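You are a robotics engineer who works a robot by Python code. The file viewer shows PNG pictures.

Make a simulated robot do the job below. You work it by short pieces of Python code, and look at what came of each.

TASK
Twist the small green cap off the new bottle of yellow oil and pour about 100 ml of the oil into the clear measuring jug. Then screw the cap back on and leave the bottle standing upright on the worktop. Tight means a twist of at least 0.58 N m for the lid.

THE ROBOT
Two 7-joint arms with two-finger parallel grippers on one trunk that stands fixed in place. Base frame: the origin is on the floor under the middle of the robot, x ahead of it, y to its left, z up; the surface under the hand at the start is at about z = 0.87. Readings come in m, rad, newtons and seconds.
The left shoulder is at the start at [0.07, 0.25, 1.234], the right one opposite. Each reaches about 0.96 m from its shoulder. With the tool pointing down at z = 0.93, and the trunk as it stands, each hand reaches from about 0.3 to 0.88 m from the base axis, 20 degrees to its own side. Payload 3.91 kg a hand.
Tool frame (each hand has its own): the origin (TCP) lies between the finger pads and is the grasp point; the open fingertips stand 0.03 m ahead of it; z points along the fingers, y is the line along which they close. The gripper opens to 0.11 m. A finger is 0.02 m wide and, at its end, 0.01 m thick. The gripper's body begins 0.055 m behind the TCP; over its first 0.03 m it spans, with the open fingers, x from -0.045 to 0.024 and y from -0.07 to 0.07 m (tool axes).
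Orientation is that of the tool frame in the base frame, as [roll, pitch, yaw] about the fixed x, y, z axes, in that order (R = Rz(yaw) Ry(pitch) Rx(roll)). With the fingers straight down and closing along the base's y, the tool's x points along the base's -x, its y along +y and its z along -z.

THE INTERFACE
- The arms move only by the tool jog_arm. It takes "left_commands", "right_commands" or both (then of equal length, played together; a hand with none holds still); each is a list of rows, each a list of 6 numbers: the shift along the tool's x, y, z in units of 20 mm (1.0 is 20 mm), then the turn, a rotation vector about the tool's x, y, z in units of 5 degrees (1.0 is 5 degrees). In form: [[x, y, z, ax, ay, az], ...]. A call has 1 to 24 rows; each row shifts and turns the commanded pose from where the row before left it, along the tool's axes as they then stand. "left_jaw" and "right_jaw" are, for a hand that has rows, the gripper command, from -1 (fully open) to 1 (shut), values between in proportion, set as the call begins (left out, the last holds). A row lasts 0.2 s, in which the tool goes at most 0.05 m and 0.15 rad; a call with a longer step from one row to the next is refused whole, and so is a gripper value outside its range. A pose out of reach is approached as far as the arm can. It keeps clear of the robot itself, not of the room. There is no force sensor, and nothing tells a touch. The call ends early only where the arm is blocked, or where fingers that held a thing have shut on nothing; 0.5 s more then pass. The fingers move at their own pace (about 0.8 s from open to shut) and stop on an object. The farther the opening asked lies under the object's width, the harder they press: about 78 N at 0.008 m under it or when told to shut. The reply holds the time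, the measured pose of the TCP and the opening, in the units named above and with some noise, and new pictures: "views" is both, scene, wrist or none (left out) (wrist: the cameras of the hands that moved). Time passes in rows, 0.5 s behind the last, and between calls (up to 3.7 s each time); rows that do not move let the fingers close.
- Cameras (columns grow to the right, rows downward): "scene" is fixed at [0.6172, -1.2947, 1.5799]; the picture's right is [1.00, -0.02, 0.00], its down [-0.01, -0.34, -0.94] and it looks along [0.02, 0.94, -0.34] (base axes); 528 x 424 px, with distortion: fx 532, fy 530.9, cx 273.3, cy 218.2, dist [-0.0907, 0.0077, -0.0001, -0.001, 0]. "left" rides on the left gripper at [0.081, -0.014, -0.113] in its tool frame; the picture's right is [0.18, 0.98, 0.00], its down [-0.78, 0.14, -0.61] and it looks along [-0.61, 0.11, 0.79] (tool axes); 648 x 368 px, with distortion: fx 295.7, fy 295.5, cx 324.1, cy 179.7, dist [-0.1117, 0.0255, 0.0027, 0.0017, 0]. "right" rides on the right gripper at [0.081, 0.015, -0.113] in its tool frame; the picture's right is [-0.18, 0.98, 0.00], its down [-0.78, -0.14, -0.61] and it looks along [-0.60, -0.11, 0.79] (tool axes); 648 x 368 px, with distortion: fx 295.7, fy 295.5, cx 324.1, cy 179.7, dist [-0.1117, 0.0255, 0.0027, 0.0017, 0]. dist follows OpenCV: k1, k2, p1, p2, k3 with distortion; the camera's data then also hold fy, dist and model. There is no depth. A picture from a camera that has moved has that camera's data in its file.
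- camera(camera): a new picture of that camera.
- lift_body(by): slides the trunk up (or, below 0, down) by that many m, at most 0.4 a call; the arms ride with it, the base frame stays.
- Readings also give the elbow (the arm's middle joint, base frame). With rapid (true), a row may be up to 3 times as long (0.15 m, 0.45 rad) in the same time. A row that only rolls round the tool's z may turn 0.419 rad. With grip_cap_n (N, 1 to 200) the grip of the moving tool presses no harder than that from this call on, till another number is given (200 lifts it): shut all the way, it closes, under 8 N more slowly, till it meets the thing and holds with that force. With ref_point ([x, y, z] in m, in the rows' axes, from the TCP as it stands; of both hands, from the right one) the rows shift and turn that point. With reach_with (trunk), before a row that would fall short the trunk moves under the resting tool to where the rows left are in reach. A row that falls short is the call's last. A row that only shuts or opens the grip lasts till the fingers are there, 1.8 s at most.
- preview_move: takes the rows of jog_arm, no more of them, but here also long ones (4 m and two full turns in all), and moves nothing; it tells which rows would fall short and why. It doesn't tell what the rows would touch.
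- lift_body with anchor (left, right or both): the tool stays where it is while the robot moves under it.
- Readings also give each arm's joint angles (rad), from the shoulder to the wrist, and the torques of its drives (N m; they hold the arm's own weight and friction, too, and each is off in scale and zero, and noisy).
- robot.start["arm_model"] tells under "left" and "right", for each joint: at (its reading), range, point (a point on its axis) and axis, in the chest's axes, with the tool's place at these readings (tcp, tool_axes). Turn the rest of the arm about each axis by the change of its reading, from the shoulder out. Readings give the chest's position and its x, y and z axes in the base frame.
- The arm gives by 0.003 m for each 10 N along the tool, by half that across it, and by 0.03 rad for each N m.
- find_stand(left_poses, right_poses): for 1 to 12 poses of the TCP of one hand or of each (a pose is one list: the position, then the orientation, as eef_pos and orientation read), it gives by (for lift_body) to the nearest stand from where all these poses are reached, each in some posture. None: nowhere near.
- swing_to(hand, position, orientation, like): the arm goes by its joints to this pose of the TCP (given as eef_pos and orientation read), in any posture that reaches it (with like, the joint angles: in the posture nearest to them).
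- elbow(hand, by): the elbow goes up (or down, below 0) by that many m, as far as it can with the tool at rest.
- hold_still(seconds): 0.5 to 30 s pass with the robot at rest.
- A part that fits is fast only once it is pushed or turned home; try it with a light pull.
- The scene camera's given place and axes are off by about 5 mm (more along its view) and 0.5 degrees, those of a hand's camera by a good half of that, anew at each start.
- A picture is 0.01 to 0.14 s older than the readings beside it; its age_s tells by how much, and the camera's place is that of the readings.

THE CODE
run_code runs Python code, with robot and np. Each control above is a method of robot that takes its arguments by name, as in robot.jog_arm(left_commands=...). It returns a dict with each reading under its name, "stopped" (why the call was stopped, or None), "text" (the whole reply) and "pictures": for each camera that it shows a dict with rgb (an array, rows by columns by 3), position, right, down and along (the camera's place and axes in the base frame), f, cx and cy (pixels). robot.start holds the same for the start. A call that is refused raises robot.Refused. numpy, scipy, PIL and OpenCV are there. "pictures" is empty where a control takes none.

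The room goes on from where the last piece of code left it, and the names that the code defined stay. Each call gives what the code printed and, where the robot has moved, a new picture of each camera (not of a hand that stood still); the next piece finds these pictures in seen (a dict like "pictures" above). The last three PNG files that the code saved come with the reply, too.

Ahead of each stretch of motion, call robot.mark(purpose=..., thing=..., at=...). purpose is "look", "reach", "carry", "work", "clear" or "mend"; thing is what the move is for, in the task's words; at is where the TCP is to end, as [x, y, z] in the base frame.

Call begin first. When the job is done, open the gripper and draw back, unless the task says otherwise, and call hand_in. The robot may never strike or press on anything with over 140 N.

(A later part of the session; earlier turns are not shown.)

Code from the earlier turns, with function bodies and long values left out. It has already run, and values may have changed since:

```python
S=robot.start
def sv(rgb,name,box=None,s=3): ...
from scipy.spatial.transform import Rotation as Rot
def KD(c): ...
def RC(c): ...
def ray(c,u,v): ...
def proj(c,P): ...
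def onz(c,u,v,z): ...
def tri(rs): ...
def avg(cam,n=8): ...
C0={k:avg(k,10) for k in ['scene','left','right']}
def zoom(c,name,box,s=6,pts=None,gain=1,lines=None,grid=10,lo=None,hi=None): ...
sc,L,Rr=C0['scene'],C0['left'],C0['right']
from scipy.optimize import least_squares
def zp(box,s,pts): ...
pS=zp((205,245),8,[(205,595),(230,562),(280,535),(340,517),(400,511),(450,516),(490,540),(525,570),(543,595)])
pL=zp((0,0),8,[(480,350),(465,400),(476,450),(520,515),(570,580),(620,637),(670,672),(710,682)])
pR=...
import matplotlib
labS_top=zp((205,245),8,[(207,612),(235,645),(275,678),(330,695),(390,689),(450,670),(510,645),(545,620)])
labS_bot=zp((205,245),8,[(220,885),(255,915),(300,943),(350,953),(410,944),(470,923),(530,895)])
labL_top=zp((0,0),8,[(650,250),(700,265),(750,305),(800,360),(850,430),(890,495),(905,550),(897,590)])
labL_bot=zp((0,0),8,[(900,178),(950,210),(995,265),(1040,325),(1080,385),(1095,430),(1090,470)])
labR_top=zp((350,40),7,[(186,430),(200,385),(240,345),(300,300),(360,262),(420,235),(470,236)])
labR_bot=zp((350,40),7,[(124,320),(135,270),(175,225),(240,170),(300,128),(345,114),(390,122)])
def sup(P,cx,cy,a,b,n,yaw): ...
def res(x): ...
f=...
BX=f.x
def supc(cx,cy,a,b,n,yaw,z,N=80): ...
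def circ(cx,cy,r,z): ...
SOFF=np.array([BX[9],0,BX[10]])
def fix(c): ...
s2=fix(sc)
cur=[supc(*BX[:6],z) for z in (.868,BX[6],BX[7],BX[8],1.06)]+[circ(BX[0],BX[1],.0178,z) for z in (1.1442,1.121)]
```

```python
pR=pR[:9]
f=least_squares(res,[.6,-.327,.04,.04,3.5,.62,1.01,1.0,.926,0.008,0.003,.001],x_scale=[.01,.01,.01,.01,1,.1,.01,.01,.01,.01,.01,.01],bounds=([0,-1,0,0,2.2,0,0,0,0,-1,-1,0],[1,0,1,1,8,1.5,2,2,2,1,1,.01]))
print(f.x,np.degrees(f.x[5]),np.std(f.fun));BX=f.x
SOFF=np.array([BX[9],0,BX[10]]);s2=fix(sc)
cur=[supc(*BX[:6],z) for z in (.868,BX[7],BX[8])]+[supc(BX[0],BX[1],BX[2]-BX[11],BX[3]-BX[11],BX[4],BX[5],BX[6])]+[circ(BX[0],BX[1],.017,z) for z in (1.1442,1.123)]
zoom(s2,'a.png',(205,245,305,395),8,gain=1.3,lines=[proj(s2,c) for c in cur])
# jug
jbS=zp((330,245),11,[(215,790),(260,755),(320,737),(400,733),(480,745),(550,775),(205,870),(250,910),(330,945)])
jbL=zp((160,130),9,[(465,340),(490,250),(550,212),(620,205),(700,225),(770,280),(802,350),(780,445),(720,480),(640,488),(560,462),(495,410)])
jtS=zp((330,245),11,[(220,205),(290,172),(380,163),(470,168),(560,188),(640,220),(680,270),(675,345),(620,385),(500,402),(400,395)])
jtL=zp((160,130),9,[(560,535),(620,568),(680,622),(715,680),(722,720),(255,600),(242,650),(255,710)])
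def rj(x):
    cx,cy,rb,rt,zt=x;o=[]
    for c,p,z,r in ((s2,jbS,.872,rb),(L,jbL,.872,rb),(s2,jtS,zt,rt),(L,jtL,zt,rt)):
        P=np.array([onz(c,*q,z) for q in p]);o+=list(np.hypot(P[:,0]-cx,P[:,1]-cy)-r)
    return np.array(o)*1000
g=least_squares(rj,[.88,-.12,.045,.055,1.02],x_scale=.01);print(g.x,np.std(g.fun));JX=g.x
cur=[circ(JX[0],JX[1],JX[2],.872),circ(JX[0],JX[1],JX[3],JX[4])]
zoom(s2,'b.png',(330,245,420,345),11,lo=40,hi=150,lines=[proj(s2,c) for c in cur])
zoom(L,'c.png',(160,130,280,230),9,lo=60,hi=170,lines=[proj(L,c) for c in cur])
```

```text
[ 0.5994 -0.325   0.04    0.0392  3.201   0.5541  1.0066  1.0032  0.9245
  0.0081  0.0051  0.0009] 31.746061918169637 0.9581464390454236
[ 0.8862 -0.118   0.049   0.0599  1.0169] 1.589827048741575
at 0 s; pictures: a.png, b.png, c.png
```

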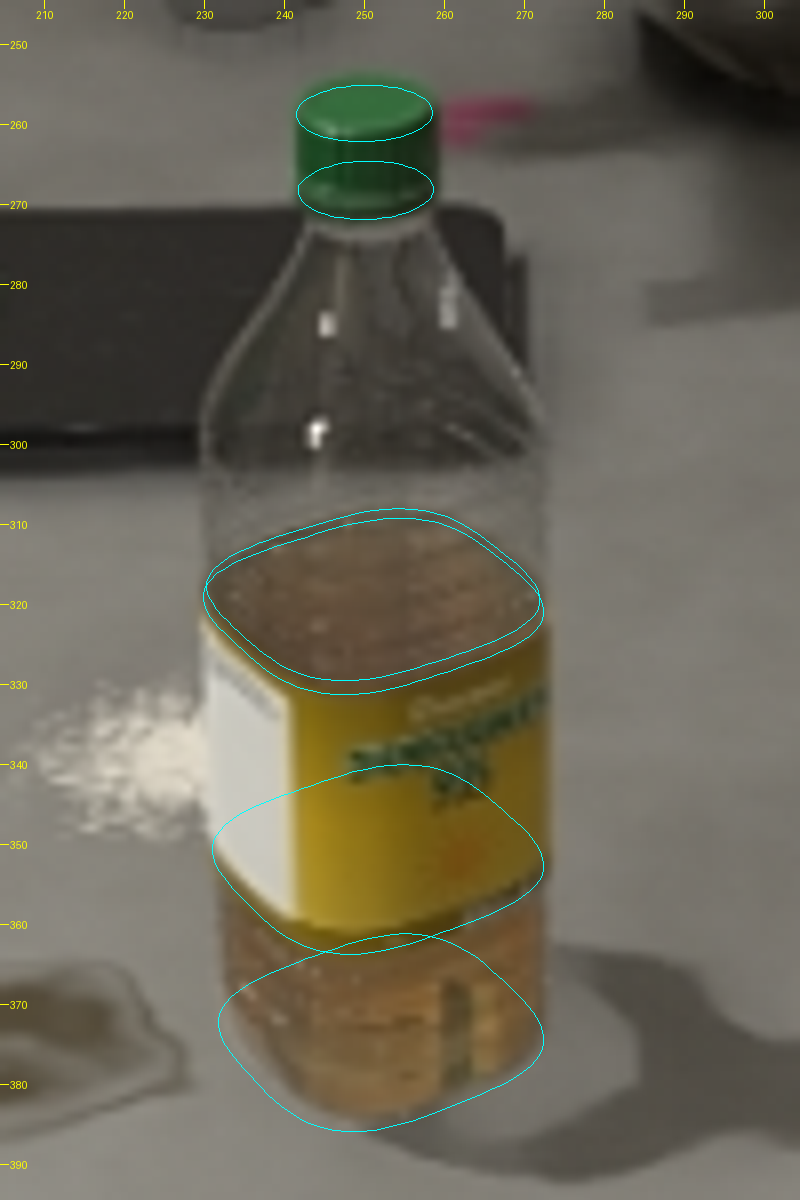

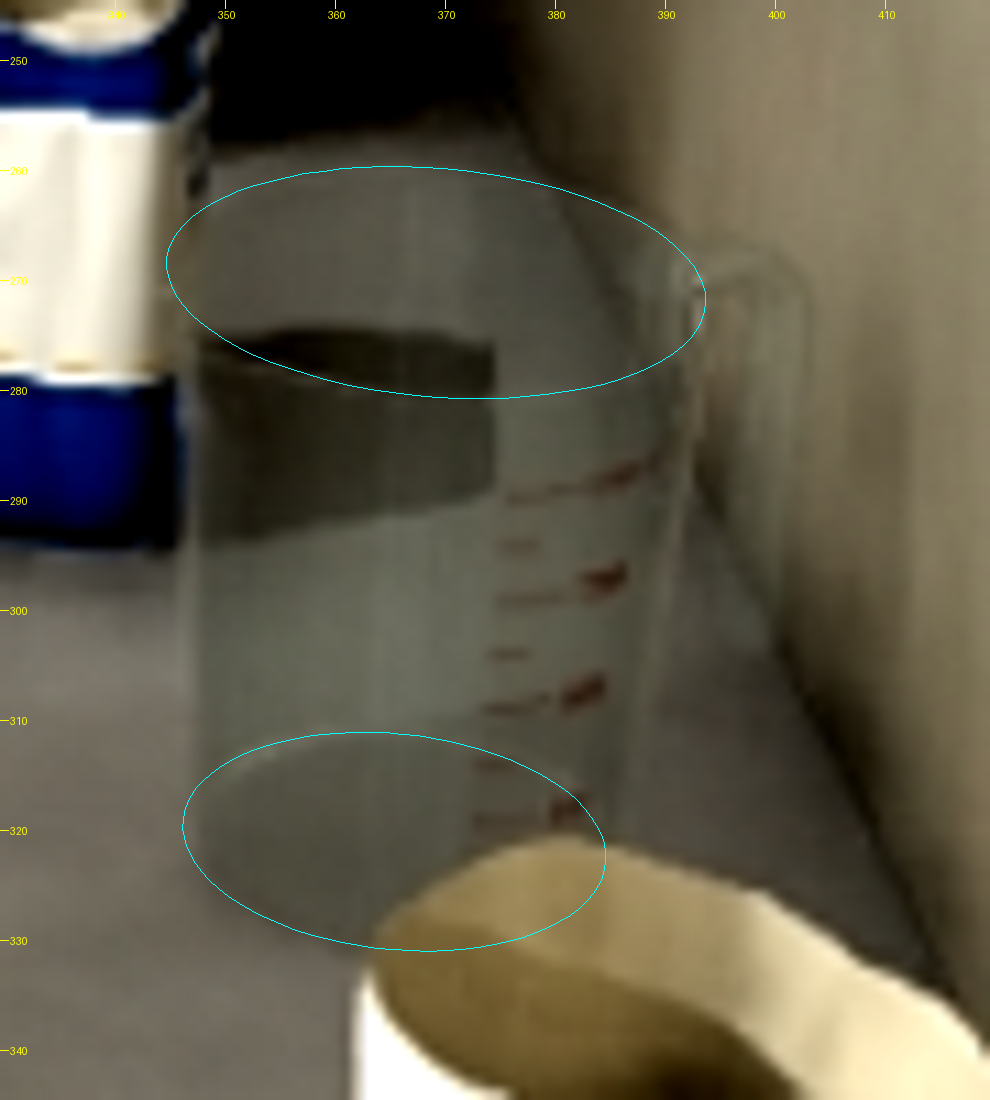

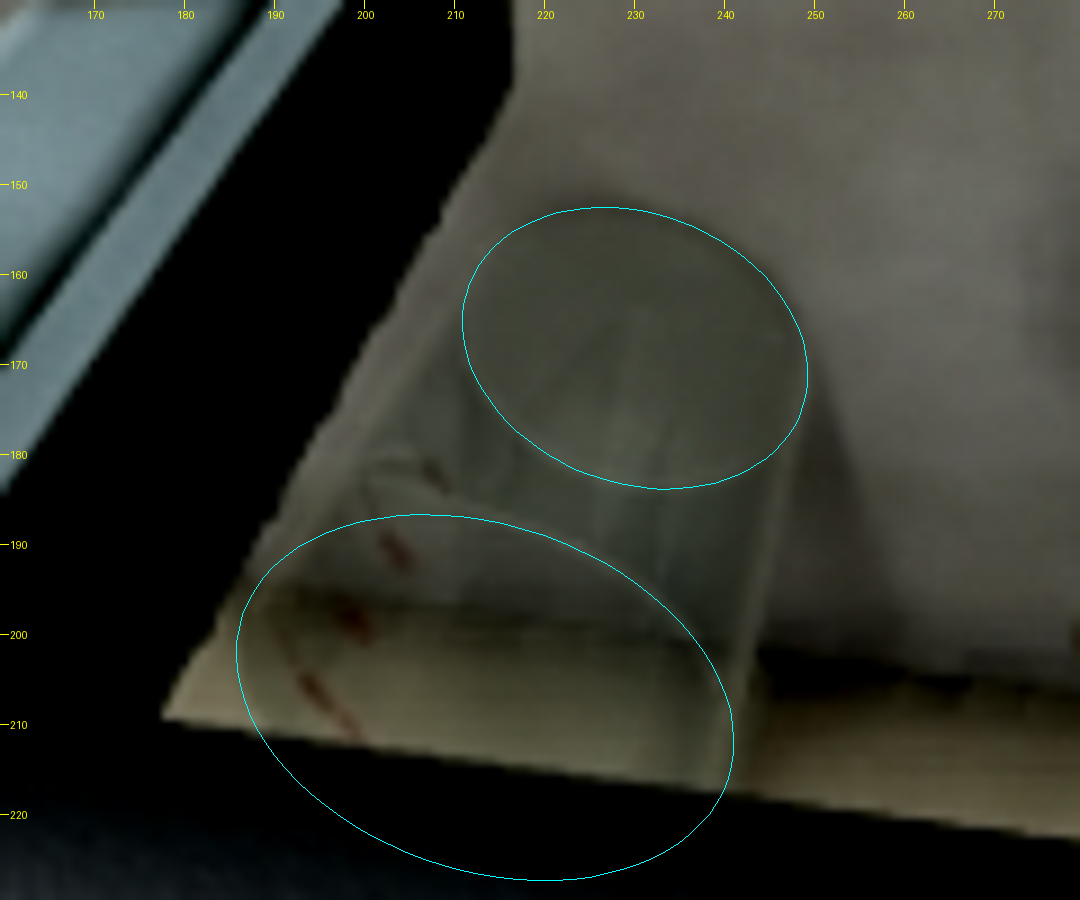

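```python
from scipy.spatial.transform import Slerp
AM=S['arm_model']
ST=dict(S)
def pose(h,r=None):
    r=r or ST
    return np.array(r[h+'_eef_pos'],float),Rot.from_euler('xyz',r[h+'_orientation']).as_matrix()
def fk(h,q,r=None,pts=False):
    r=r or ST;m=AM[h];R=np.eye(3);t=np.zeros(3);P=[]
    for i in range(7):
        a=np.array(m['axis'][i]);a/=np.linalg.norm(a);p=np.array(m['point'][i]);P.append(R@p+t)
        Ri=Rot.from_rotvec(a*(q[i]-m['at'][i])).as_matrix()
        t=t+R@(p-Ri@p);R=R@Ri
    Cp=np.array(r['chest position']);CR=np.array(r['chest axes']).T
    p=Cp+CR@(R@np.array(m['tcp'])+t);Rt=CR@R@np.array(m['tool_axes']).T
    if pts: return p,Rt,np.array([Cp+CR@x for x in P])
    return p,Rt
def ik(h,p,R,q0,w=.02):
    rg=np.array(AM[h]['range'])
    def e(q):
        a,b=fk(h,q);return np.r_[(a-p)*10,Rot.from_matrix(b@R.T).as_rotvec()*2,w*(q-q0)]
    s=least_squares(e,np.clip(q0,rg[:,0]+1e-3,rg[:,1]-1e-3),bounds=(rg[:,0],rg[:,1]));return s.x,np.linalg.norm(s.fun[:6])
def rows(p0,R0,path):
    out=[];p,R=p0,R0
    for p1,R1 in path:
        out.append([float(x) for x in np.r_[R.T@(p1-p)/.02,np.degrees(Rot.from_matrix(R.T@R1).as_rotvec())/5]]);p,R=p1,R1
    return out
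def rz(a): return Rot.from_euler('z',a,degrees=True).as_matrix()
def eul(R): return [float(x) for x in Rot.from_matrix(R).as_euler('xyz')]
DOWN=np.diag([-1.,1,-1])
def side(yaw,up=1):
    z=np.array([np.cos(np.radians(yaw)),np.sin(np.radians(yaw)),0]);x=np.array([0,0,1.*up]);return np.stack([x,np.cross(z,x),z],1)
B=np.array([.5996,-.326,.975])
for h in('left','right'):print(fk(h,ST[h+'_joint angles'])[0],pose(h)[0])
for up in(1,-1):
    RG=side(-58,up);p0,R0=pose('left');print('up',up,'angle',np.degrees(Rot.from_matrix(RG@R0.T).as_rotvec()))
    q=np.array(ST['left_joint angles']);sl=Slerp([0,1],Rot.from_matrix([R0,RG]))
    pre=B-.12*RG[:,2]
    path=[(p0+(pre-p0)*t,sl(t).as_matrix()) for t in np.linspace(0,1,9)[1:]]+[(B,RG)]
    path+=[(B+t*np.array([.135,.112,.06]),RG@rz(-86*t)) for t in (.33,.66,1)]
    for p,R in path:
        q,e=ik('left',p,R,q);print(q.round(2),round(e,3),fk('left',q,pts=True)[2][3])
    print(robot.preview_move(left_commands=rows(p0,R0,path))['text'])
```

```text
[0.4935 0.0565 1.3628] [0.4973 0.0535 1.3613]
[ 0.4911 -0.4205  1.2815] [ 0.495  -0.4236  1.279 ]
up 1 angle [-92.0809  50.97    92.1428]
[ 1.85  0.39 -1.23  1.64 -1.12  1.79 -1.53] 0.0 [0.4313 0.3836 1.344 ]
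[ 1.72  0.41 -1.23  1.7  -1.15  1.55 -1.34] 0.0 [0.4389 0.394  1.2951]
[ 1.58  0.44 -1.23  1.78 -1.23  1.28 -1.15] 0.0 [0.4404 0.4031 1.2421]
[ 1.43  0.45 -1.25  1.84 -1.37  0.99 -0.95] 0.0 [0.436  0.4067 1.1869]
[ 1.26  0.43 -1.28  1.88 -1.62  0.72 -0.7 ] 0.0 [0.426  0.3996 1.1259]
[ 0.99  0.34 -1.19  1.87 -2.03  0.58 -0.39] 0.0 [0.3942 0.3681 1.0293]
[ 0.65  0.18 -1.02  1.81 -2.41  0.51 -0.23] 0.0 [0.3186 0.3039 0.9238]
[ 0.35 -0.05 -0.86  1.67 -2.66  0.37 -0.21] 0.0 [0.2204 0.2174 0.8636]
[ 0.57 -0.26 -0.91  1.24 -2.61  0.21 -0.22] 0.0 [0.2854 0.1324 0.917 ]
[ 0.61 -0.23 -0.81  1.23 -2.29  0.28 -0.04] 0.0 [0.303  0.1452 0.925 ]
[ 0.64 -0.25 -0.64  1.2  -2.08  0.41  0.18] 0.0 [0.3113 0.1415 0.9328]
[ 0.69 -0.27 -0.47  1.14 -1.99  0.53  0.53] 0.0 [0.3271 0.1359 0.9484]
every row is in reach
up -1 angle [-45.2244 -81.587  -45.2275]
[ 1.89  0.38 -1.24  1.75 -1.34  1.81 -1.79] 0.0 [0.4276 0.3796 1.3598]
[ 1.81  0.38 -1.27  1.89 -1.56  1.62 -1.8 ] 0.0 [0.4368 0.3802 1.3289]
[ 1.72  0.37 -1.33  2.01 -1.83  1.44 -1.79] 0.0 [0.4454 0.377  1.2929]
[ 1.6   0.35 -1.41  2.07 -2.16  1.28 -1.77] 0.0 [0.4522 0.3695 1.2487]
[ 1.46  0.32 -1.5   2.08 -2.53  1.13 -1.75] 0.0 [0.4537 0.3587 1.1933]
[ 0.98  0.24 -1.25  2.02 -2.86  1.04 -2.15] 0.024 [0.4    0.3276 1.0197]
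[ 0.4  -0.03 -0.83  1.88 -2.86  0.76 -3.  ] 0.045 [0.2385 0.2242 0.8709]
[ 0.46  0.04 -0.99  1.67 -2.86  0.32 -3.  ] 0.026 [0.258  0.248  0.8796]
[ 0.63 -0.22 -1.    1.24 -2.86  0.18 -3.  ] 0.004 [0.3062 0.1479 0.9266]
[ 0.71 -0.15 -0.97  1.23 -2.51  0.19 -2.78] 0.0 [0.3333 0.1726 0.9417]
[ 0.77 -0.11 -0.92  1.2  -2.12  0.22 -2.62] 0.0 [0.3553 0.1919 0.9584]
[ 0.8  -0.12 -0.76  1.14 -1.84  0.34 -2.46] 0.0 [0.363  0.1906 0.9669]
left hand would fall short: row 7, 8, 9, 10 (row 7: joint 5 at its end (1 is at the shoulder); short by 0.06 m and 0.227 rad; another posture of the arm reaches the last pose; with reach_with the robot looks for a place from which the rows are in reach)
at 0 s; pictures: scene
```

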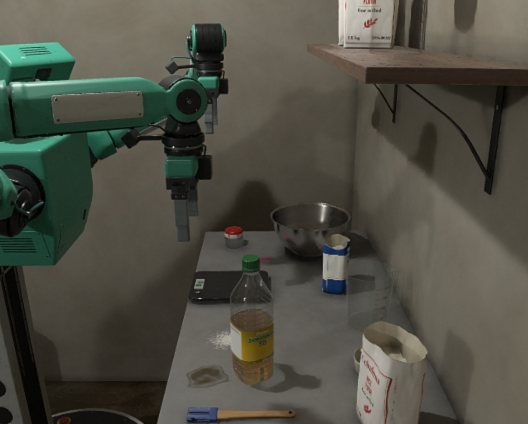

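```python
CAP=np.array([.5997,-.327,1.158])
p0,R0=pose('right');q=np.array(ST['right_joint angles'])
path=[(p0+(CAP+[0,0,.05]-p0)*t,rz(-280*t)@DOWN) for t in np.linspace(0,1,9)[1:]]+[(CAP,rz(-280)@DOWN)]+[(CAP,rz(a)@DOWN) for a in(-290,-300,-310,-320,-330,-340)]
for p,R in path:
    q,e=ik('right',p,R,q,w=np.array([.05]*6+[.001]));print(q.round(2),round(e,3),fk('right',q,pts=True)[2][3])
print(robot.preview_move(right_commands=rows(p0,R0,path))['text'])
path=[(CAP,DOWN)]+[(CAP,rz(a)@DOWN) for a in(10,20,30,40,50,60,70)]
print(robot.preview_move(right_commands=rows(p0,R0,path))['text'])
```

```text
[-0.33  2.24  0.48  1.77 -0.94  1.52 -2.08] 0.0 [ 0.168  -0.5582  1.4685]
[-0.38  2.27  0.5   1.76 -0.94  1.48 -1.46] 0.0 [ 0.1832 -0.5497  1.4726]
[-0.43  2.3   0.52  1.74 -0.93  1.45 -0.84] 0.0 [ 0.1987 -0.5408  1.4758]
[-0.47  2.33  0.54  1.72 -0.92  1.42 -0.22] 0.0 [ 0.2143 -0.5314  1.4781]
[-0.52  2.37  0.56  1.7  -0.91  1.39  0.4 ] 0.0 [ 0.23   -0.5217  1.4794]
[-0.56  2.4   0.57  1.68 -0.9   1.36  1.02] 0.0 [ 0.2456 -0.5115  1.4797]
[-0.61  2.43  0.59  1.65 -0.9   1.34  1.64] 0.0 [ 0.2612 -0.501   1.4791]
[-0.65  2.47  0.6   1.62 -0.89  1.32  2.26] 0.0 [ 0.2766 -0.49    1.4776]
[-0.71  2.46  0.58  1.67 -0.94  1.23  2.29] 0.0 [ 0.2893 -0.4943  1.4618]
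[-0.71  2.46  0.58  1.67 -0.94  1.23  2.46] 0.0 [ 0.2893 -0.4943  1.4618]
[-0.71  2.46  0.58  1.67 -0.94  1.23  2.63] 0.0 [ 0.2893 -0.4943  1.4618]
[-0.71  2.46  0.58  1.67 -0.94  1.23  2.81] 0.0 [ 0.2893 -0.4943  1.4618]
[-0.71  2.46  0.58  1.67 -0.94  1.23  2.98] 0.0 [ 0.2893 -0.4943  1.4618]
[-0.63  2.57  0.4   1.66 -0.75  1.12  3.  ] 0.078 [ 0.2857 -0.4607  1.4961]
[-0.62  2.57  0.33  1.64 -0.64  1.09  3.  ] 0.299 [ 0.281  -0.4617  1.4991]
right hand would fall short: row 14, 15 (row 14: joint 2, 7 at its end (1 is at the shoulder); short by 0.002 m and 0.052 rad; another posture of the arm reaches the last pose; with reach_with the robot looks for a place from which the rows are in reach)
right hand would fall short: row 5, 6, 7, 8 (row 5: joint 1, 7 at its end (1 is at the shoulder); short by 0.002 m and 0.105 rad; another posture of the arm reaches the last pose; with reach_with the robot looks for a place from which the rows are in reach)
at 0 s; pictures: scene
```

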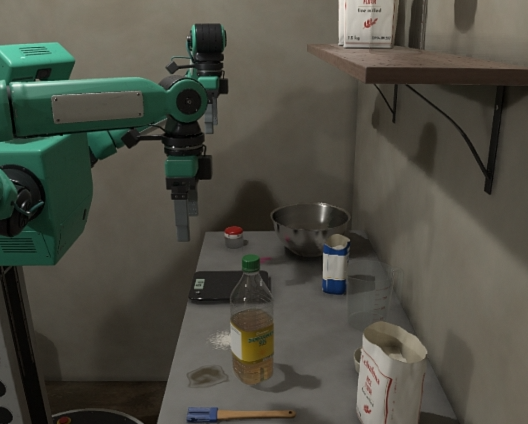

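```python
CMD={'left':pose('left'),'right':pose('right')}
LOG=[]
def show(r,hs=('left','right')):
    print('t',r.get('time_s'),'stopped',r['stopped'])
    for h in hs:
        p,R=pose(h,r)
        print(h,p,'err mm',((p-CMD[h][0])*1000).round(1),'rot err deg',np.degrees(Rot.from_matrix(R@CMD[h][1].T).as_rotvec()).round(2),'w',r[h+'_gripper_width'])
        print('   q',np.array(r[h+'_joint angles']),'tau',np.array(r[h+'_joint torques']),'elbow',np.array(r[h+'_elbow']))
def go(left=None,right=None,quiet=False,**kw):
    a={}
    for h,p in(('left',left),('right',right)):
        if p is not None: a[h+'_commands']=rows(*CMD[h],p)
    r=robot.jog_arm(**a,**kw)
    for h,p in(('left',left),('right',right)):
        if p is not None: CMD[h]=p[-1]
    ST.update(r);LOG.append(r)
    if not quiet: show(r)
    if r['stopped']: print(r['text'])
    return r
def ease(n,a=.25,b=.25):
    t=(np.arange(n)+.5)/n;v=np.ones(n)
    if a: v=np.minimum(v,t/a)
    if b: v=np.minimum(v,(1-t)/b)
    return np.cumsum(v)/v.sum()
def line(A,Bq,n,a=.25,b=.25,via=None):
    sl=Slerp([0,1],Rot.from_matrix([A[1],Bq[1]]));out=[]
    for t in np.clip(ease(n,a,b),0,1):
        p=A[0]+(Bq[0]-A[0])*t if via is None else (1-t)**2*A[0]+2*t*(1-t)*np.array(via)+t*t*Bq[0]
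        out.append((p,sl(t).as_matrix()))
    return out
YAW=-58.
AD=side(YAW)[:,2]
RG=side(YAW)@Rot.from_euler('y',-10,degrees=True).as_matrix()
pre=B-.115*AD+[0,0,.018]
lp=line(CMD['left'],(pre,RG),24,.2,.2,via=pre-.10*AD+[0,0,.05])
p0=CMD['right'][0];RMID=np.array([.562,-.362,1.245])
rp=[(p0+(RMID-p0)*t,rz(-170*t)@DOWN) for t in ease(24,.15,.15)]
print(np.abs(np.array(rows(*CMD['left'],lp))).max(0),np.abs(np.array(rows(*CMD['right'],rp))).max(0))
print(robot.preview_move(left_commands=rows(*CMD['left'],lp),right_commands=rows(*CMD['right'],rp))['text'])
robot.mark(purpose='reach',thing='bottle of yellow oil',at=B.tolist())
r=go(lp,rp,left_jaw=-1,right_jaw=-0.2)
```

```text
[0.2804 0.7144 1.5867 0.8604 0.4769 1.024 ] [0.2224 0.2221 0.0832 0.0297 0.0003 1.663 ]
every row is in reach
t 6.1 stopped None
left [ 0.5373 -0.2277  0.995 ] err mm [-1.4  0.8  2. ] rot err deg [-0.07 -0.19  0.15] w 0.1102
   q [ 0.534  0.024 -1.     1.749 -2.875  0.6    0.213] tau [17.32 -7.63  4.1   9.05 -0.02 -1.27  0.37] elbow [0.2856 0.2438 0.8953]
right [ 0.5609 -0.3603  1.2462] err mm [-1.1  1.7  1.2] rot err deg [ 0.06 -0.16  0.14] w 0.0664
   q [-0.501  2.37   0.574  1.7   -0.904  1.412  0.328] tau [16.62 11.42  7.83 -5.87  0.11  0.03  0.01] elbow [ 0.2267 -0.5206  1.4849]
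at 6 s; pictures: scene, right, left
```

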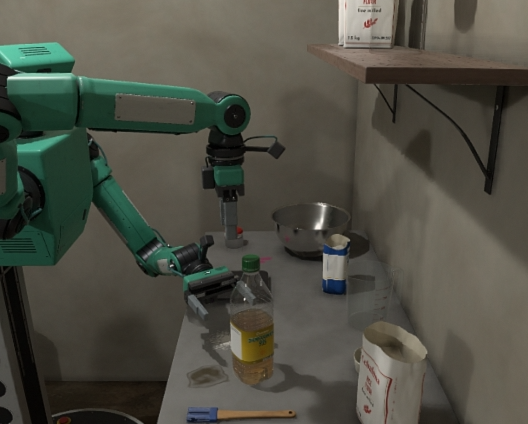

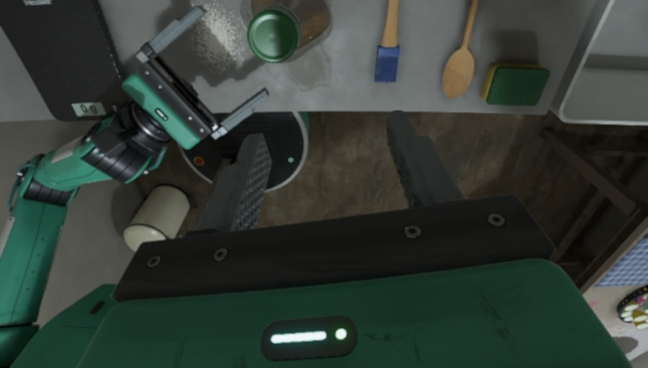

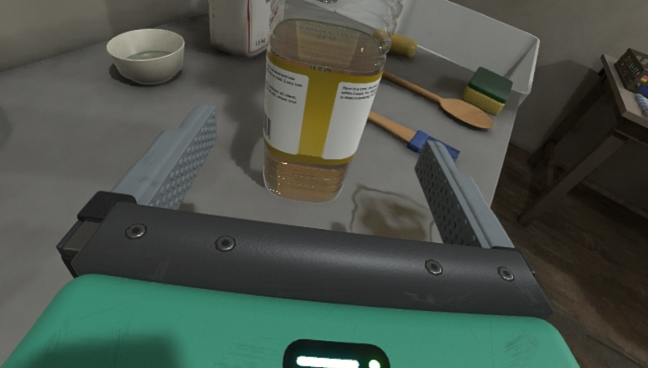

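```python
C1={k:avg(k,8) for k in ['scene','left','right']}
cur=[supc(*BX[:6],z) for z in (.868,BX[7],BX[8])]+[supc(BX[0],BX[1],BX[2]-BX[11],BX[3]-BX[11],BX[4],BX[5],BX[6])]+[circ(.5997,-.3272,.017,z) for z in (1.1442,)]
zoom(C1['left'],'a.png',(240,0,430,215),5,gain=1.3,lines=[proj(C1['left'],c) for c in cur[:4]])
zoom(C1['left'],'b.png',(250,0,420,110),8,gain=1.5)
zoom(C1['right'],'c.png',(220,0,350,100),8,gain=1.6,lines=[proj(C1['right'],c) for c in cur])
```

```text
at 6 s; pictures: a.png, b.png, c.png
```

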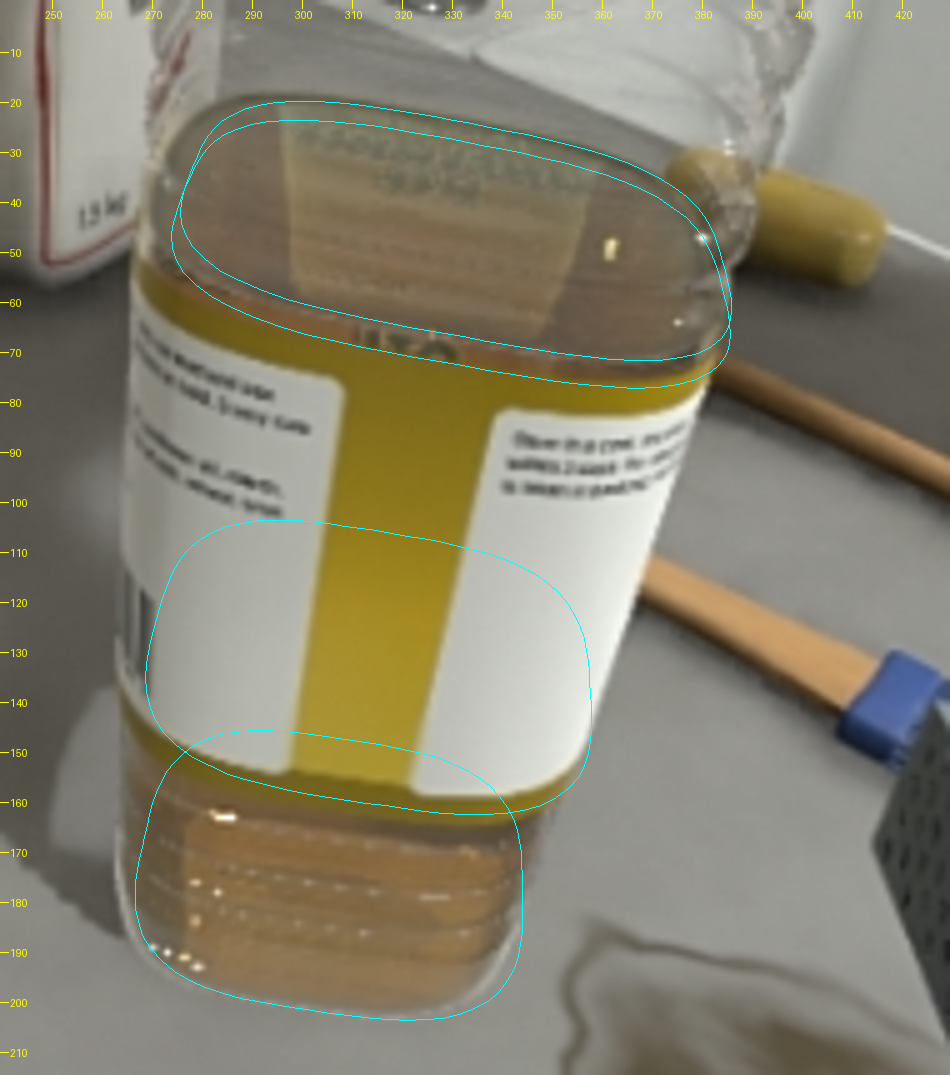

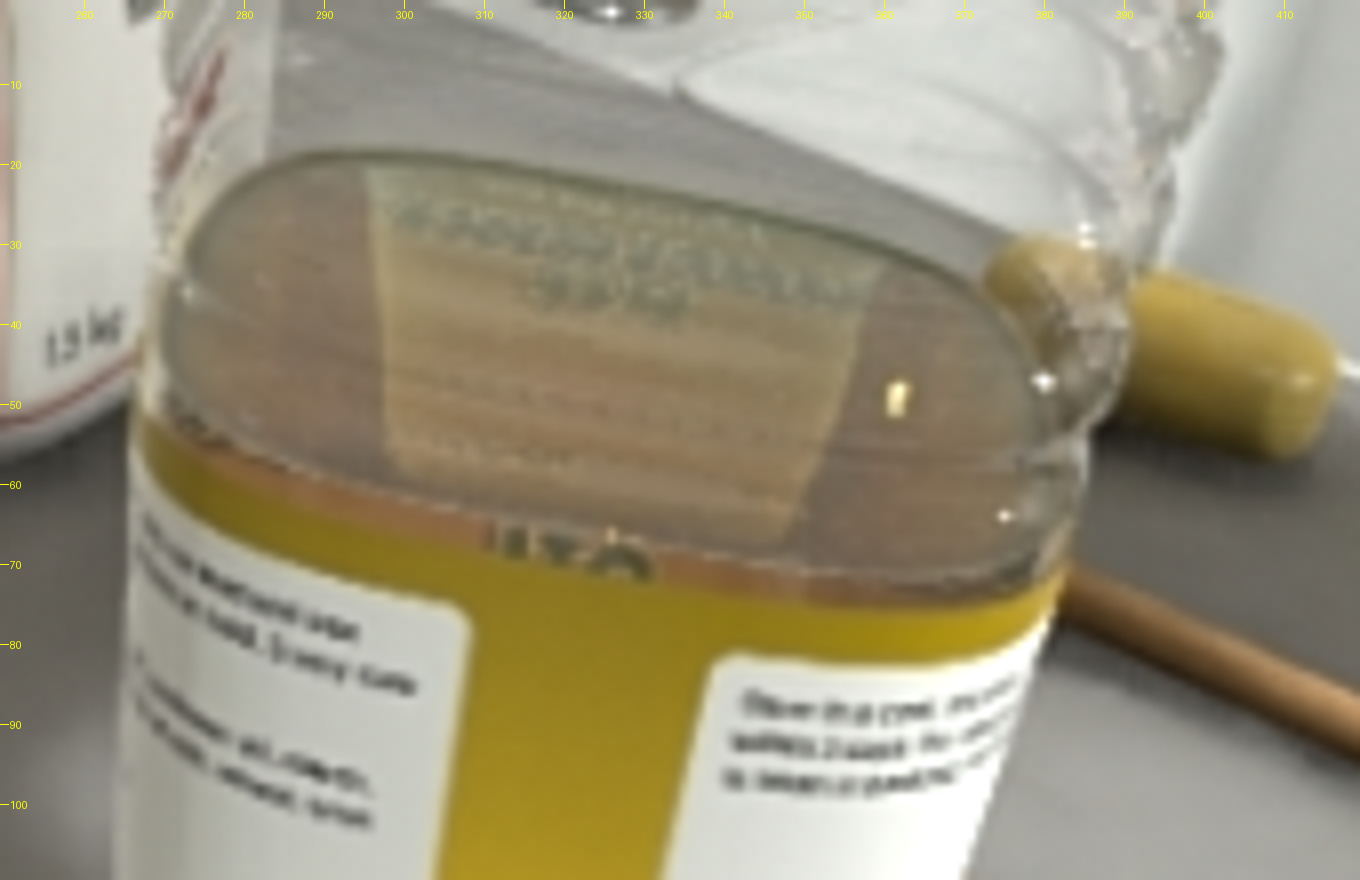

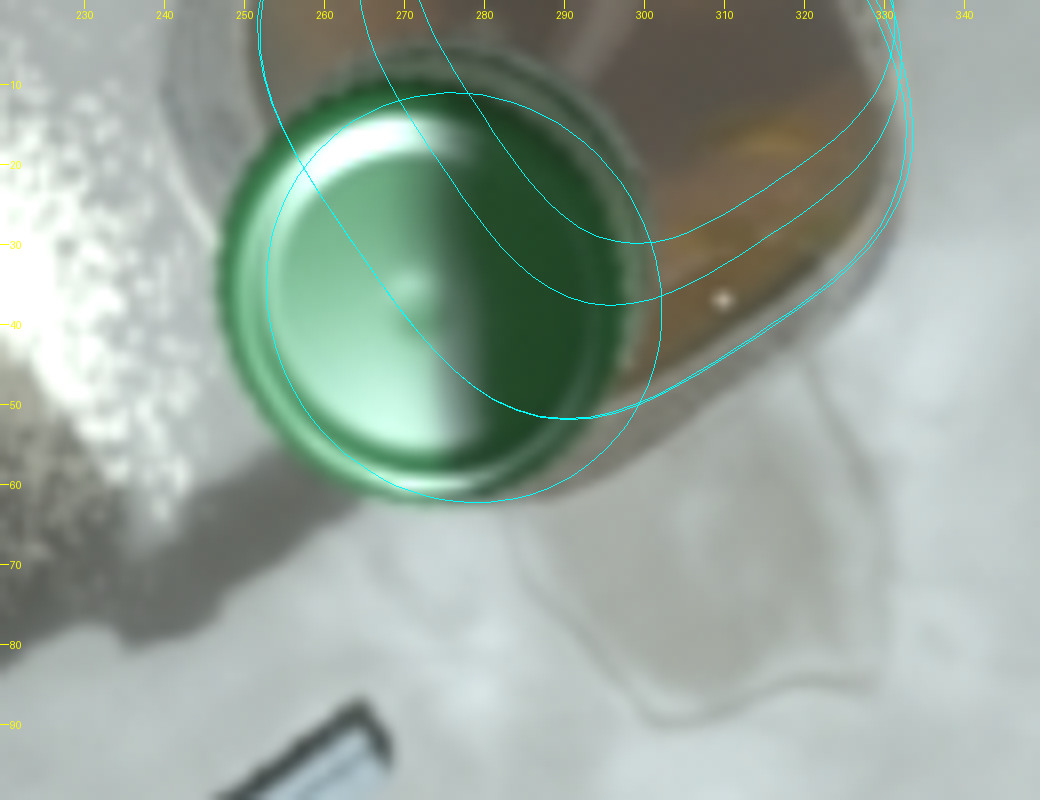

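```python
L1,R1=C1['left'],C1['right']
print(onz(R1,271.3,37,1.1445))
surf1=zp((250,0),8,[(163,340),(180,270),(215,205),(270,167),(340,153),(430,154),(540,168),(660,190),(780,216),(880,246),(960,285),(1020,345),(1045,420),(1045,500),(1000,560),(930,575),(800,562),(660,540),(520,515),(380,485),(270,448),(190,400)])
lt1=zp((250,0),8,[(145,425),(200,470),(300,515),(450,552),(600,578),(750,598),(900,608),(1000,600),(1055,575)])
lb1=zp((240,0),5,[(122,715),(160,760),(220,787),(300,803),(400,817),(470,825),(530,818),(570,790)])
sR1=zp((220,0),8,[(250,30),(262,95),(625,395),(700,355),(770,310),(840,250),(880,175),(878,90)])
def res2(x):
    cx,cy,a,n,yaw,zl,zt,zb,t=x;out=[]
    for c,p,z,dd in((L1,surf1,zl,t),(L1,lt1,zt,0),(L1,lb1,zb,0),(R1,sR1,zl,t)):
        out+=list(sup(np.array([onz(c,*q,z) for q in p]),cx,cy,a-dd,a-dd,n,yaw))
    out+=list((onz(R1,271.3,37,1.1445)[:2]-[cx,cy])*2)
    return np.array(out)*1000
f=least_squares(res2,[.6,-.324,.04,3.2,.55,1.0066,1.003,.9245,.001],x_scale=[.01,.01,.01,1,.1,.01,.01,.01,.01]);print(f.x,np.degrees(f.x[4]),np.std(f.fun));BY=f.x
```

```text
[ 0.6003 -0.323   1.1445]
[ 0.6015 -0.3226  0.0426  3.0301  0.5451  1.0072  1.0052  0.926   0.0033] 31.231517533650663 0.8223218128185984
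at 6 s; pictures: none, as the robot has not moved
```

```python
B=np.array([.601,-.3232,.970]);YAW=-58.5
AD=side(YAW)[:,2];DD=np.array([-AD[1],AD[0],0])
RG=side(YAW)@Rot.from_euler('y',-10,degrees=True).as_matrix()
G=B-.003*AD
lp=line(CMD['left'],(G,RG),19,.2,.4)
p0=CMD['right'][0];OV=np.array([.601,-.3235,1.192])
rp=[(p0+(OV-p0)*t,rz(-170-130*t)@DOWN) for t in ease(19,.15,.2)]
print(np.abs(np.array(rows(*CMD['right'],rp))).max(0))
pv=robot.preview_move(left_commands=rows(*CMD['left'],lp),right_commands=rows(*CMD['right'],rp))['text'];print(pv)
if 'every row' in pv:
    robot.mark(purpose='reach',thing='bottle of yellow oil',at=G.tolist())
    r=go(lp,rp)
    C2={k:avg(k,4) for k in ['scene','left','right']}
    if not r['stopped'] and np.linalg.norm(pose('left')[0]-G)<.005:
        r=go([CMD['left']],left_jaw=1,grip_cap_n=40)
```

```text
[0.1352 0.1747 0.169  0.     0.     1.6577]
every row is in reach
t 10.4 stopped None
left [ 0.5987 -0.32    0.9723] err mm [-0.7  0.6  2.3] rot err deg [ 0.06 -0.07  0.08] w 0.1102
   q [ 0.642 -0.202 -0.99   1.319 -2.794  0.429  0.089] tau [ 18.25 -11.74   4.52  10.39  -0.07  -1.31   0.27] elbow [0.3129 0.1529 0.9321]
right [ 0.5992 -0.3213  1.1938] err mm [-1.8  2.2  1.8] rot err deg [-0.02 -0.03  0.14] w 0.0664
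   q [-0.684  2.445  0.653  1.655 -0.939  1.318  2.658] tau [19.65  7.79  7.66 -5.08  0.03  0.03  0.02] elbow [ 0.2797 -0.4976  1.4709]
t 12.4 stopped None
left [ 0.5983 -0.3202  0.9726] err mm [-1.1  0.4  2.6] rot err deg [0.06 0.03 0.03] w 0.0758
   q [ 0.644 -0.202 -0.99   1.319 -2.793  0.433  0.087] tau [18.3  -9.91  3.68  9.85 -0.12 -1.09  0.08] elbow [0.3129 0.1529 0.9321]
right [ 0.5993 -0.3218  1.1935] err mm [-1.7  1.7  1.5] rot err deg [-0.02 -0.03  0.14] w 0.0664
   q [-0.686  2.443  0.653  1.653 -0.939  1.316  2.656] tau [19.58  8.52  7.79 -5.09  0.05  0.02  0.11] elbow [ 0.28   -0.4993  1.4666]
at 12 s; pictures: scene, right, left
```

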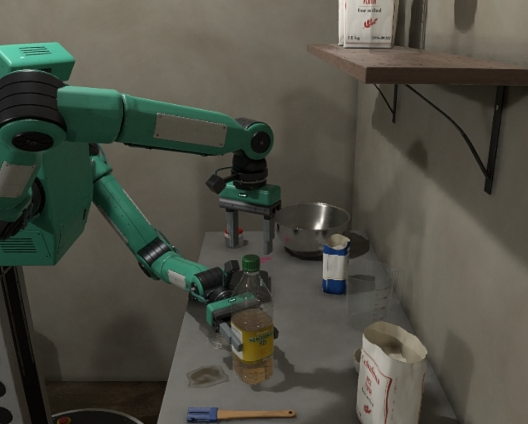

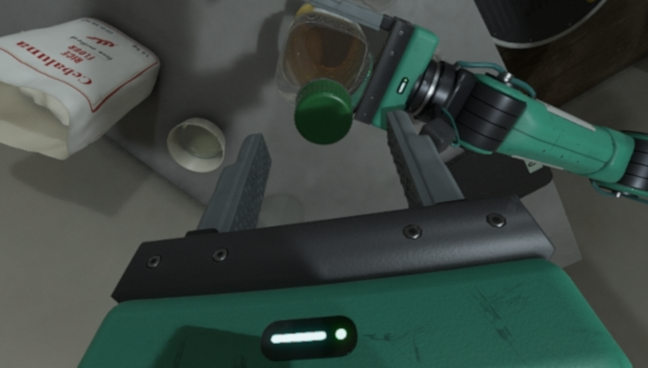

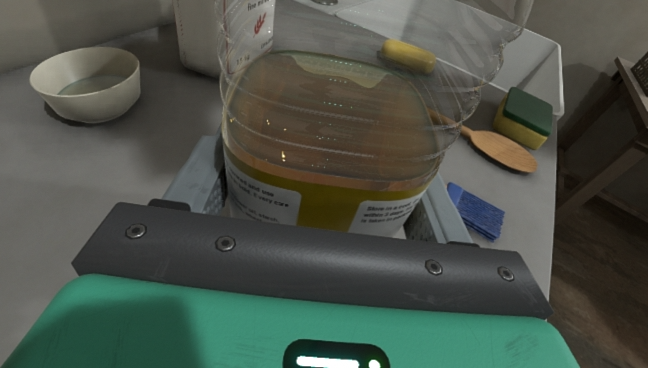

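```python
C3={k:avg(k,8) for k in ['scene','left','right']}
R3=C3['right'];s3=fix(C3['scene'])
def fing(h,r=None):
    r=r or ST;p,R=pose(h,r);w=r[h+'_gripper_width']/2;out=[]
    for s in(1,-1):
        out.append(np.array([[.01,s*w,-.03],[.01,s*w,.03],[-.01,s*w,.03],[-.01,s*w,-.03]])@R.T+p)
        out.append(np.array([[.01,s*w,.03],[.01,s*(w+.01),.03]])@R.T+p)
    return out
cur=[circ(.6005,-.323,.0172,z) for z in (1.1445,1.123)]+fing('right')
zoom(R3,'a.png',(230,55,430,195),6,gain=2,lines=[proj(R3,c) for c in cur])
zoom(s3,'b.png',(210,195,295,290),10,gain=1.5,lines=[proj(s3,c) for c in cur])
zoom(R3,'c.png',(280,65,370,155),11,gain=2.5)
print(R3['position'],pose('right')[0]+pose('right')[1]@[.081,.015,-.113])
```

```text
[ 0.5476 -0.3828  1.3065] [ 0.5459 -0.3845  1.3065]
at 12 s; pictures: a.png, b.png, c.png
```

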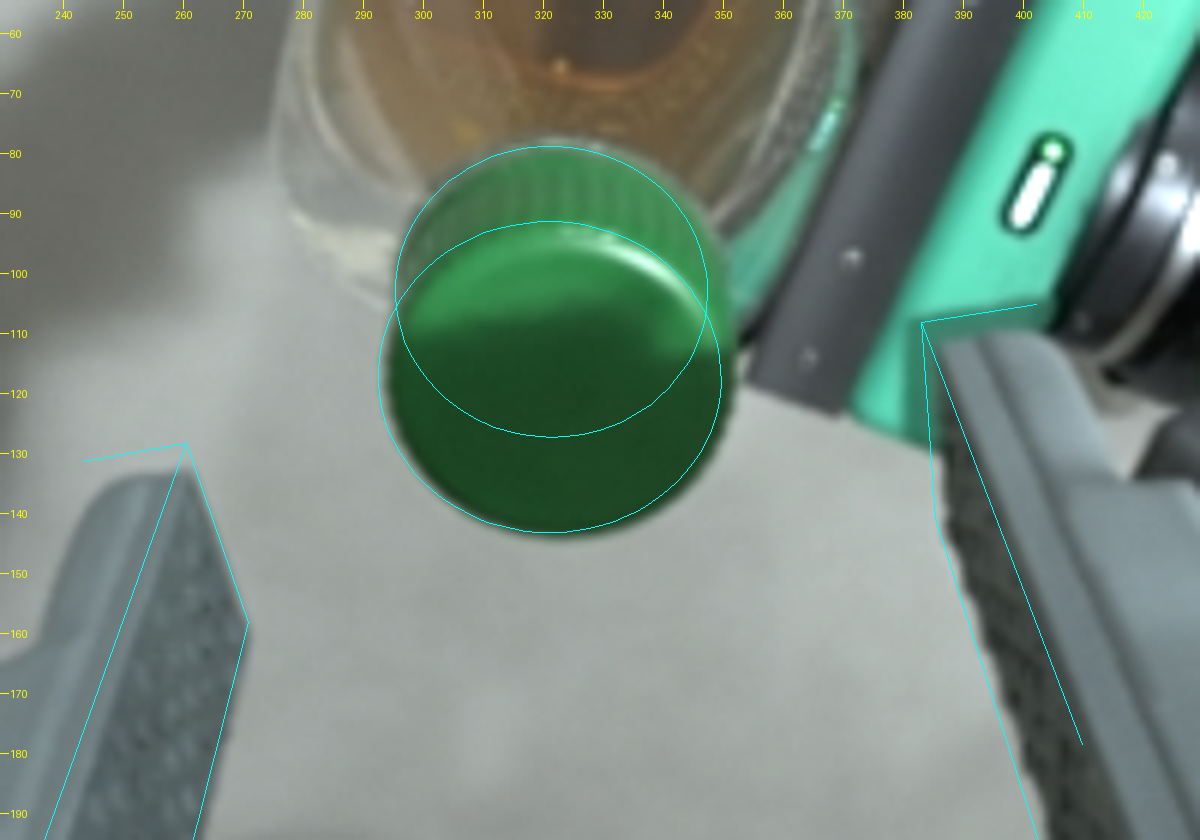

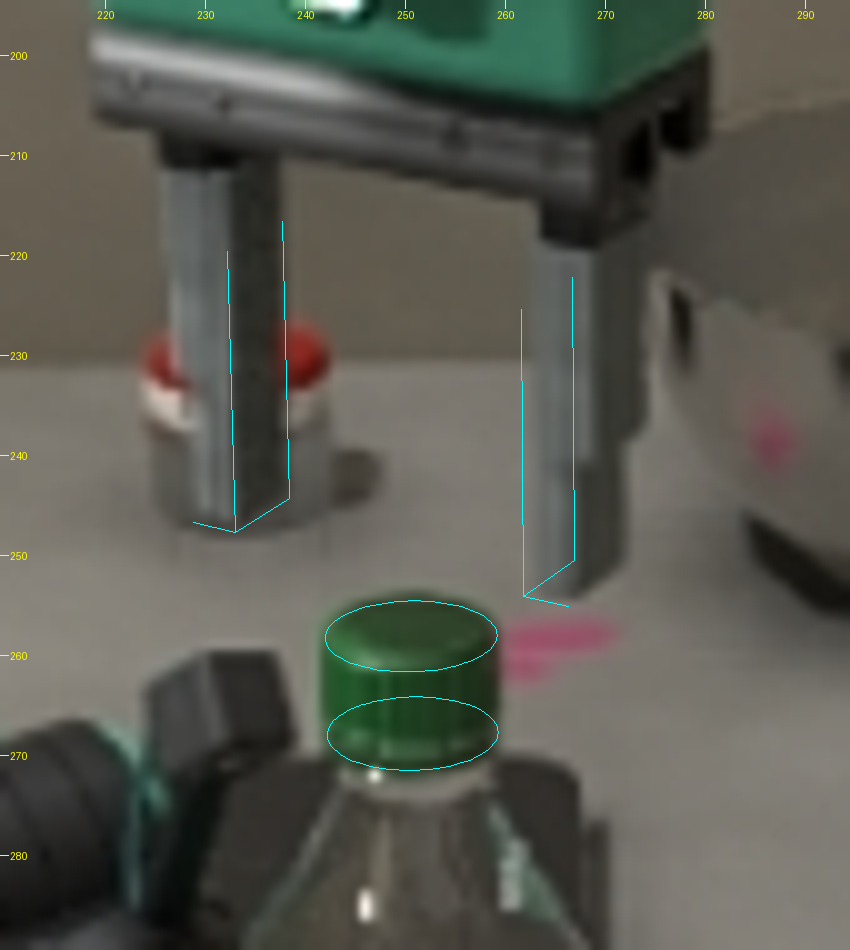

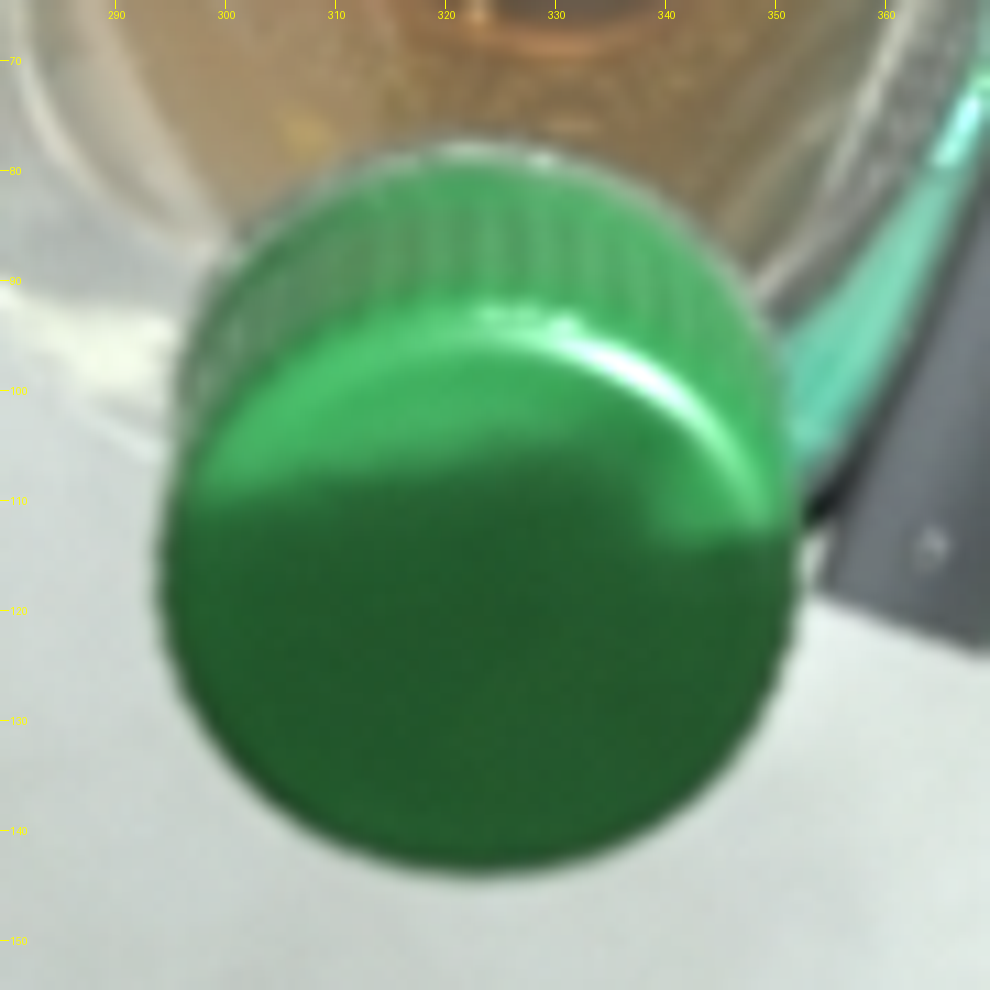

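```python
PP=[robot.camera(camera='right') for i in range(10)]
print(PP[0].keys())
print(np.array([p['pictures']['right']['position'] for p in PP]))
print(np.array([p['pictures']['right']['along'] for p in PP]).std(0))
def toolcam(h,c):
    c=dict(c);s=1 if h=='right' else -1
    p,R=pose(h,S);c0=S['pictures'][h]
    c['position']=np.array([.081,.015 if s>0 else -.014,-.113])
    for k in('right','down','along'): c[k]=R.T@c0[k]
    return c
T3=toolcam('right',R3);print([T3[k] for k in('right','down','along')])
def fingT(w):
    w=w/2;return [np.array([[.01,s*w,-.03],[.01,s*w,.03],[-.01,s*w,.03],[-.01,s*w,-.03]]) for s in(1,-1)]
capo=zp((280,65),11,[(157,570),(170,680),(230,780),(340,857),(475,880),(600,860),(715,785),(780,690),(803,580)])
for zc in (.049,.050,.051):
    P=np.array([onz(T3,*q,zc) for q in capo])
    g=least_squares(lambda x:np.hypot(P[:,0]-x[0],P[:,1]-x[1])-x[2],[0,0,.017]);print(zc,g.x)
zoom(T3,'a.png',(200,55,470,245),5,gain=2,lines=[proj(T3,c) for c in fingT(.0664)+[circ(0,0,.0175,.05)]])
```

```text
dict_keys(['stopped', 'text', 'taken', 'pictures'])
[[ 0.5476 -0.3828  1.3065]
 [ 0.5476 -0.3828  1.3065]
 [ 0.5476 -0.3828  1.3065]
 [ 0.5476 -0.3828  1.3065]
 [ 0.5476 -0.3828  1.3065]
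 [ 0.5476 -0.3828  1.3065]
 [ 0.5476 -0.3828  1.3065]
 [ 0.5476 -0.3828  1.3065]
 [ 0.5476 -0.3828  1.3065]
 [ 0.5476 -0.3828  1.3065]]
[0. 0. 0.]
[array([-0.178 ,  0.984 ,  0.0022]), array([-0.777 , -0.1392, -0.614 ]), array([-0.6038, -0.111 ,  0.7894])]
0.049 [ 0.0025 -0.0003  0.0177]
0.05 [ 0.002  -0.0004  0.0178]
0.051 [ 0.0015 -0.0005  0.0179]
at 12 s; pictures: a.png
```

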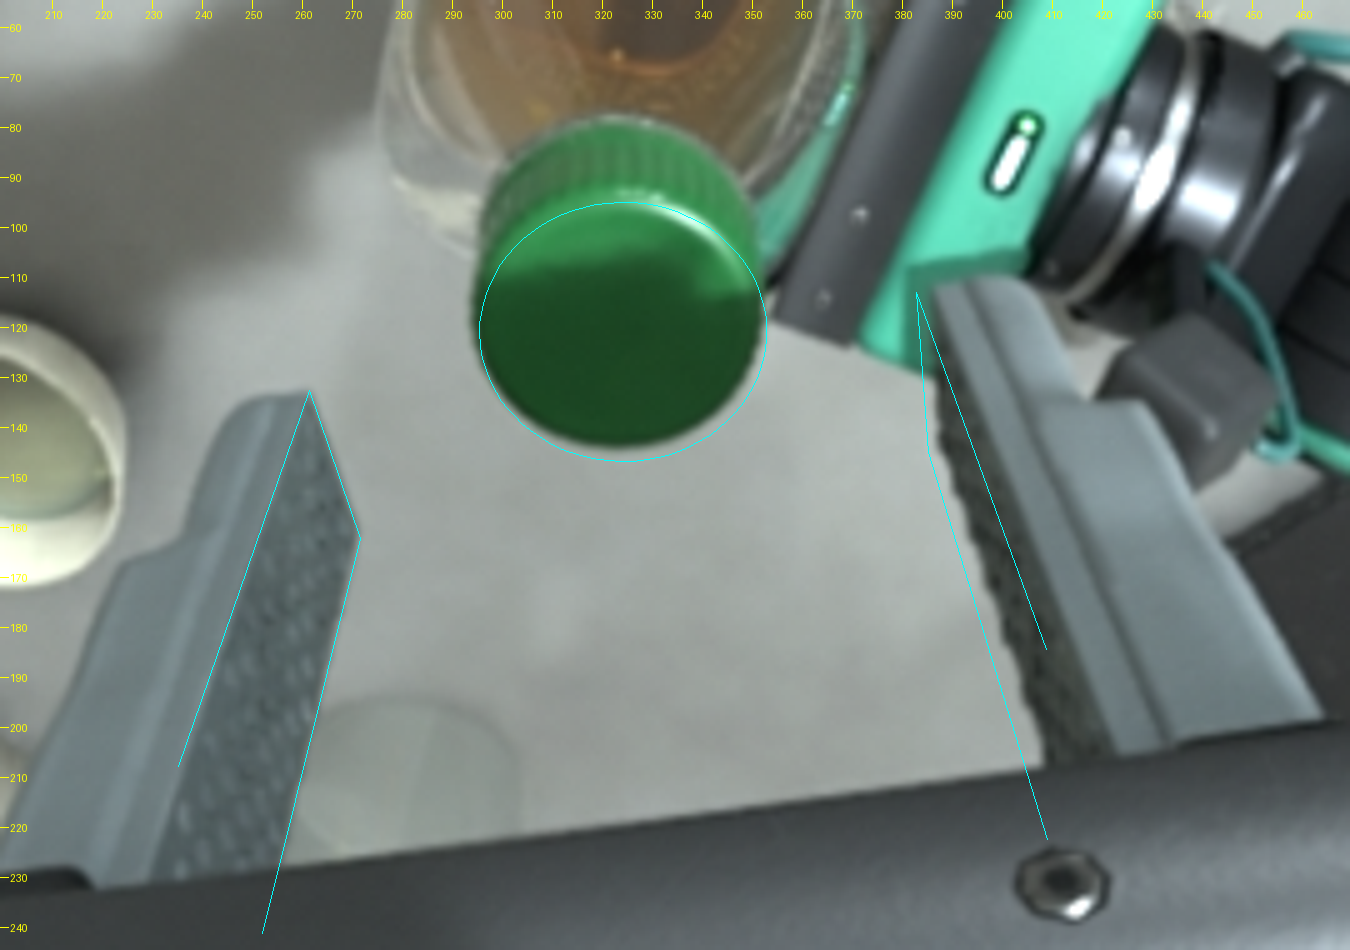

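```python
p,R=CMD['right'];tgt=p+R@[.0011,-.0013,.034]
robot.mark(purpose='reach',thing='small green cap',at=tgt.tolist())
r=go(right=line(CMD['right'],(tgt,R),5,.3,.4),right_jaw=0.1)
C4={k:avg(k,6) for k in ['scene','right']}
T4=toolcam('right',C4['right']);s4=fix(C4['scene'])
zoom(T4,'a.png',(240,70,410,215),6,gain=2.2,lines=[proj(T4,c) for c in fingT(ST['right_gripper_width'])+[circ(0,0,.0177,.016)]])
zoom(s4,'b.png',(215,215,290,290),12,gain=1.6)
```

```text
t 13.6 stopped None
left [ 0.5983 -0.3202  0.9726] err mm [-1.1  0.4  2.6] rot err deg [ 0.06  0.04 -0.03] w 0.0758
   q [ 0.642 -0.202 -0.99   1.319 -2.793  0.433  0.087] tau [ 19.05 -10.3    4.2    8.62  -0.3   -1.     0.22] elbow [0.3129 0.1529 0.9321]
right [ 0.6008 -0.3233  1.159 ] err mm [-0.8  1.8  1. ] rot err deg [0.05 0.08 0.14] w 0.0492
   q [-0.73   2.433  0.637  1.682 -0.976  1.257  2.674] tau [20.03  7.55  7.89 -4.57  0.03 -0.06  0.09] elbow [ 0.2878 -0.5016  1.4541]
at 14 s; pictures: scene, right, a.png, b.png
```

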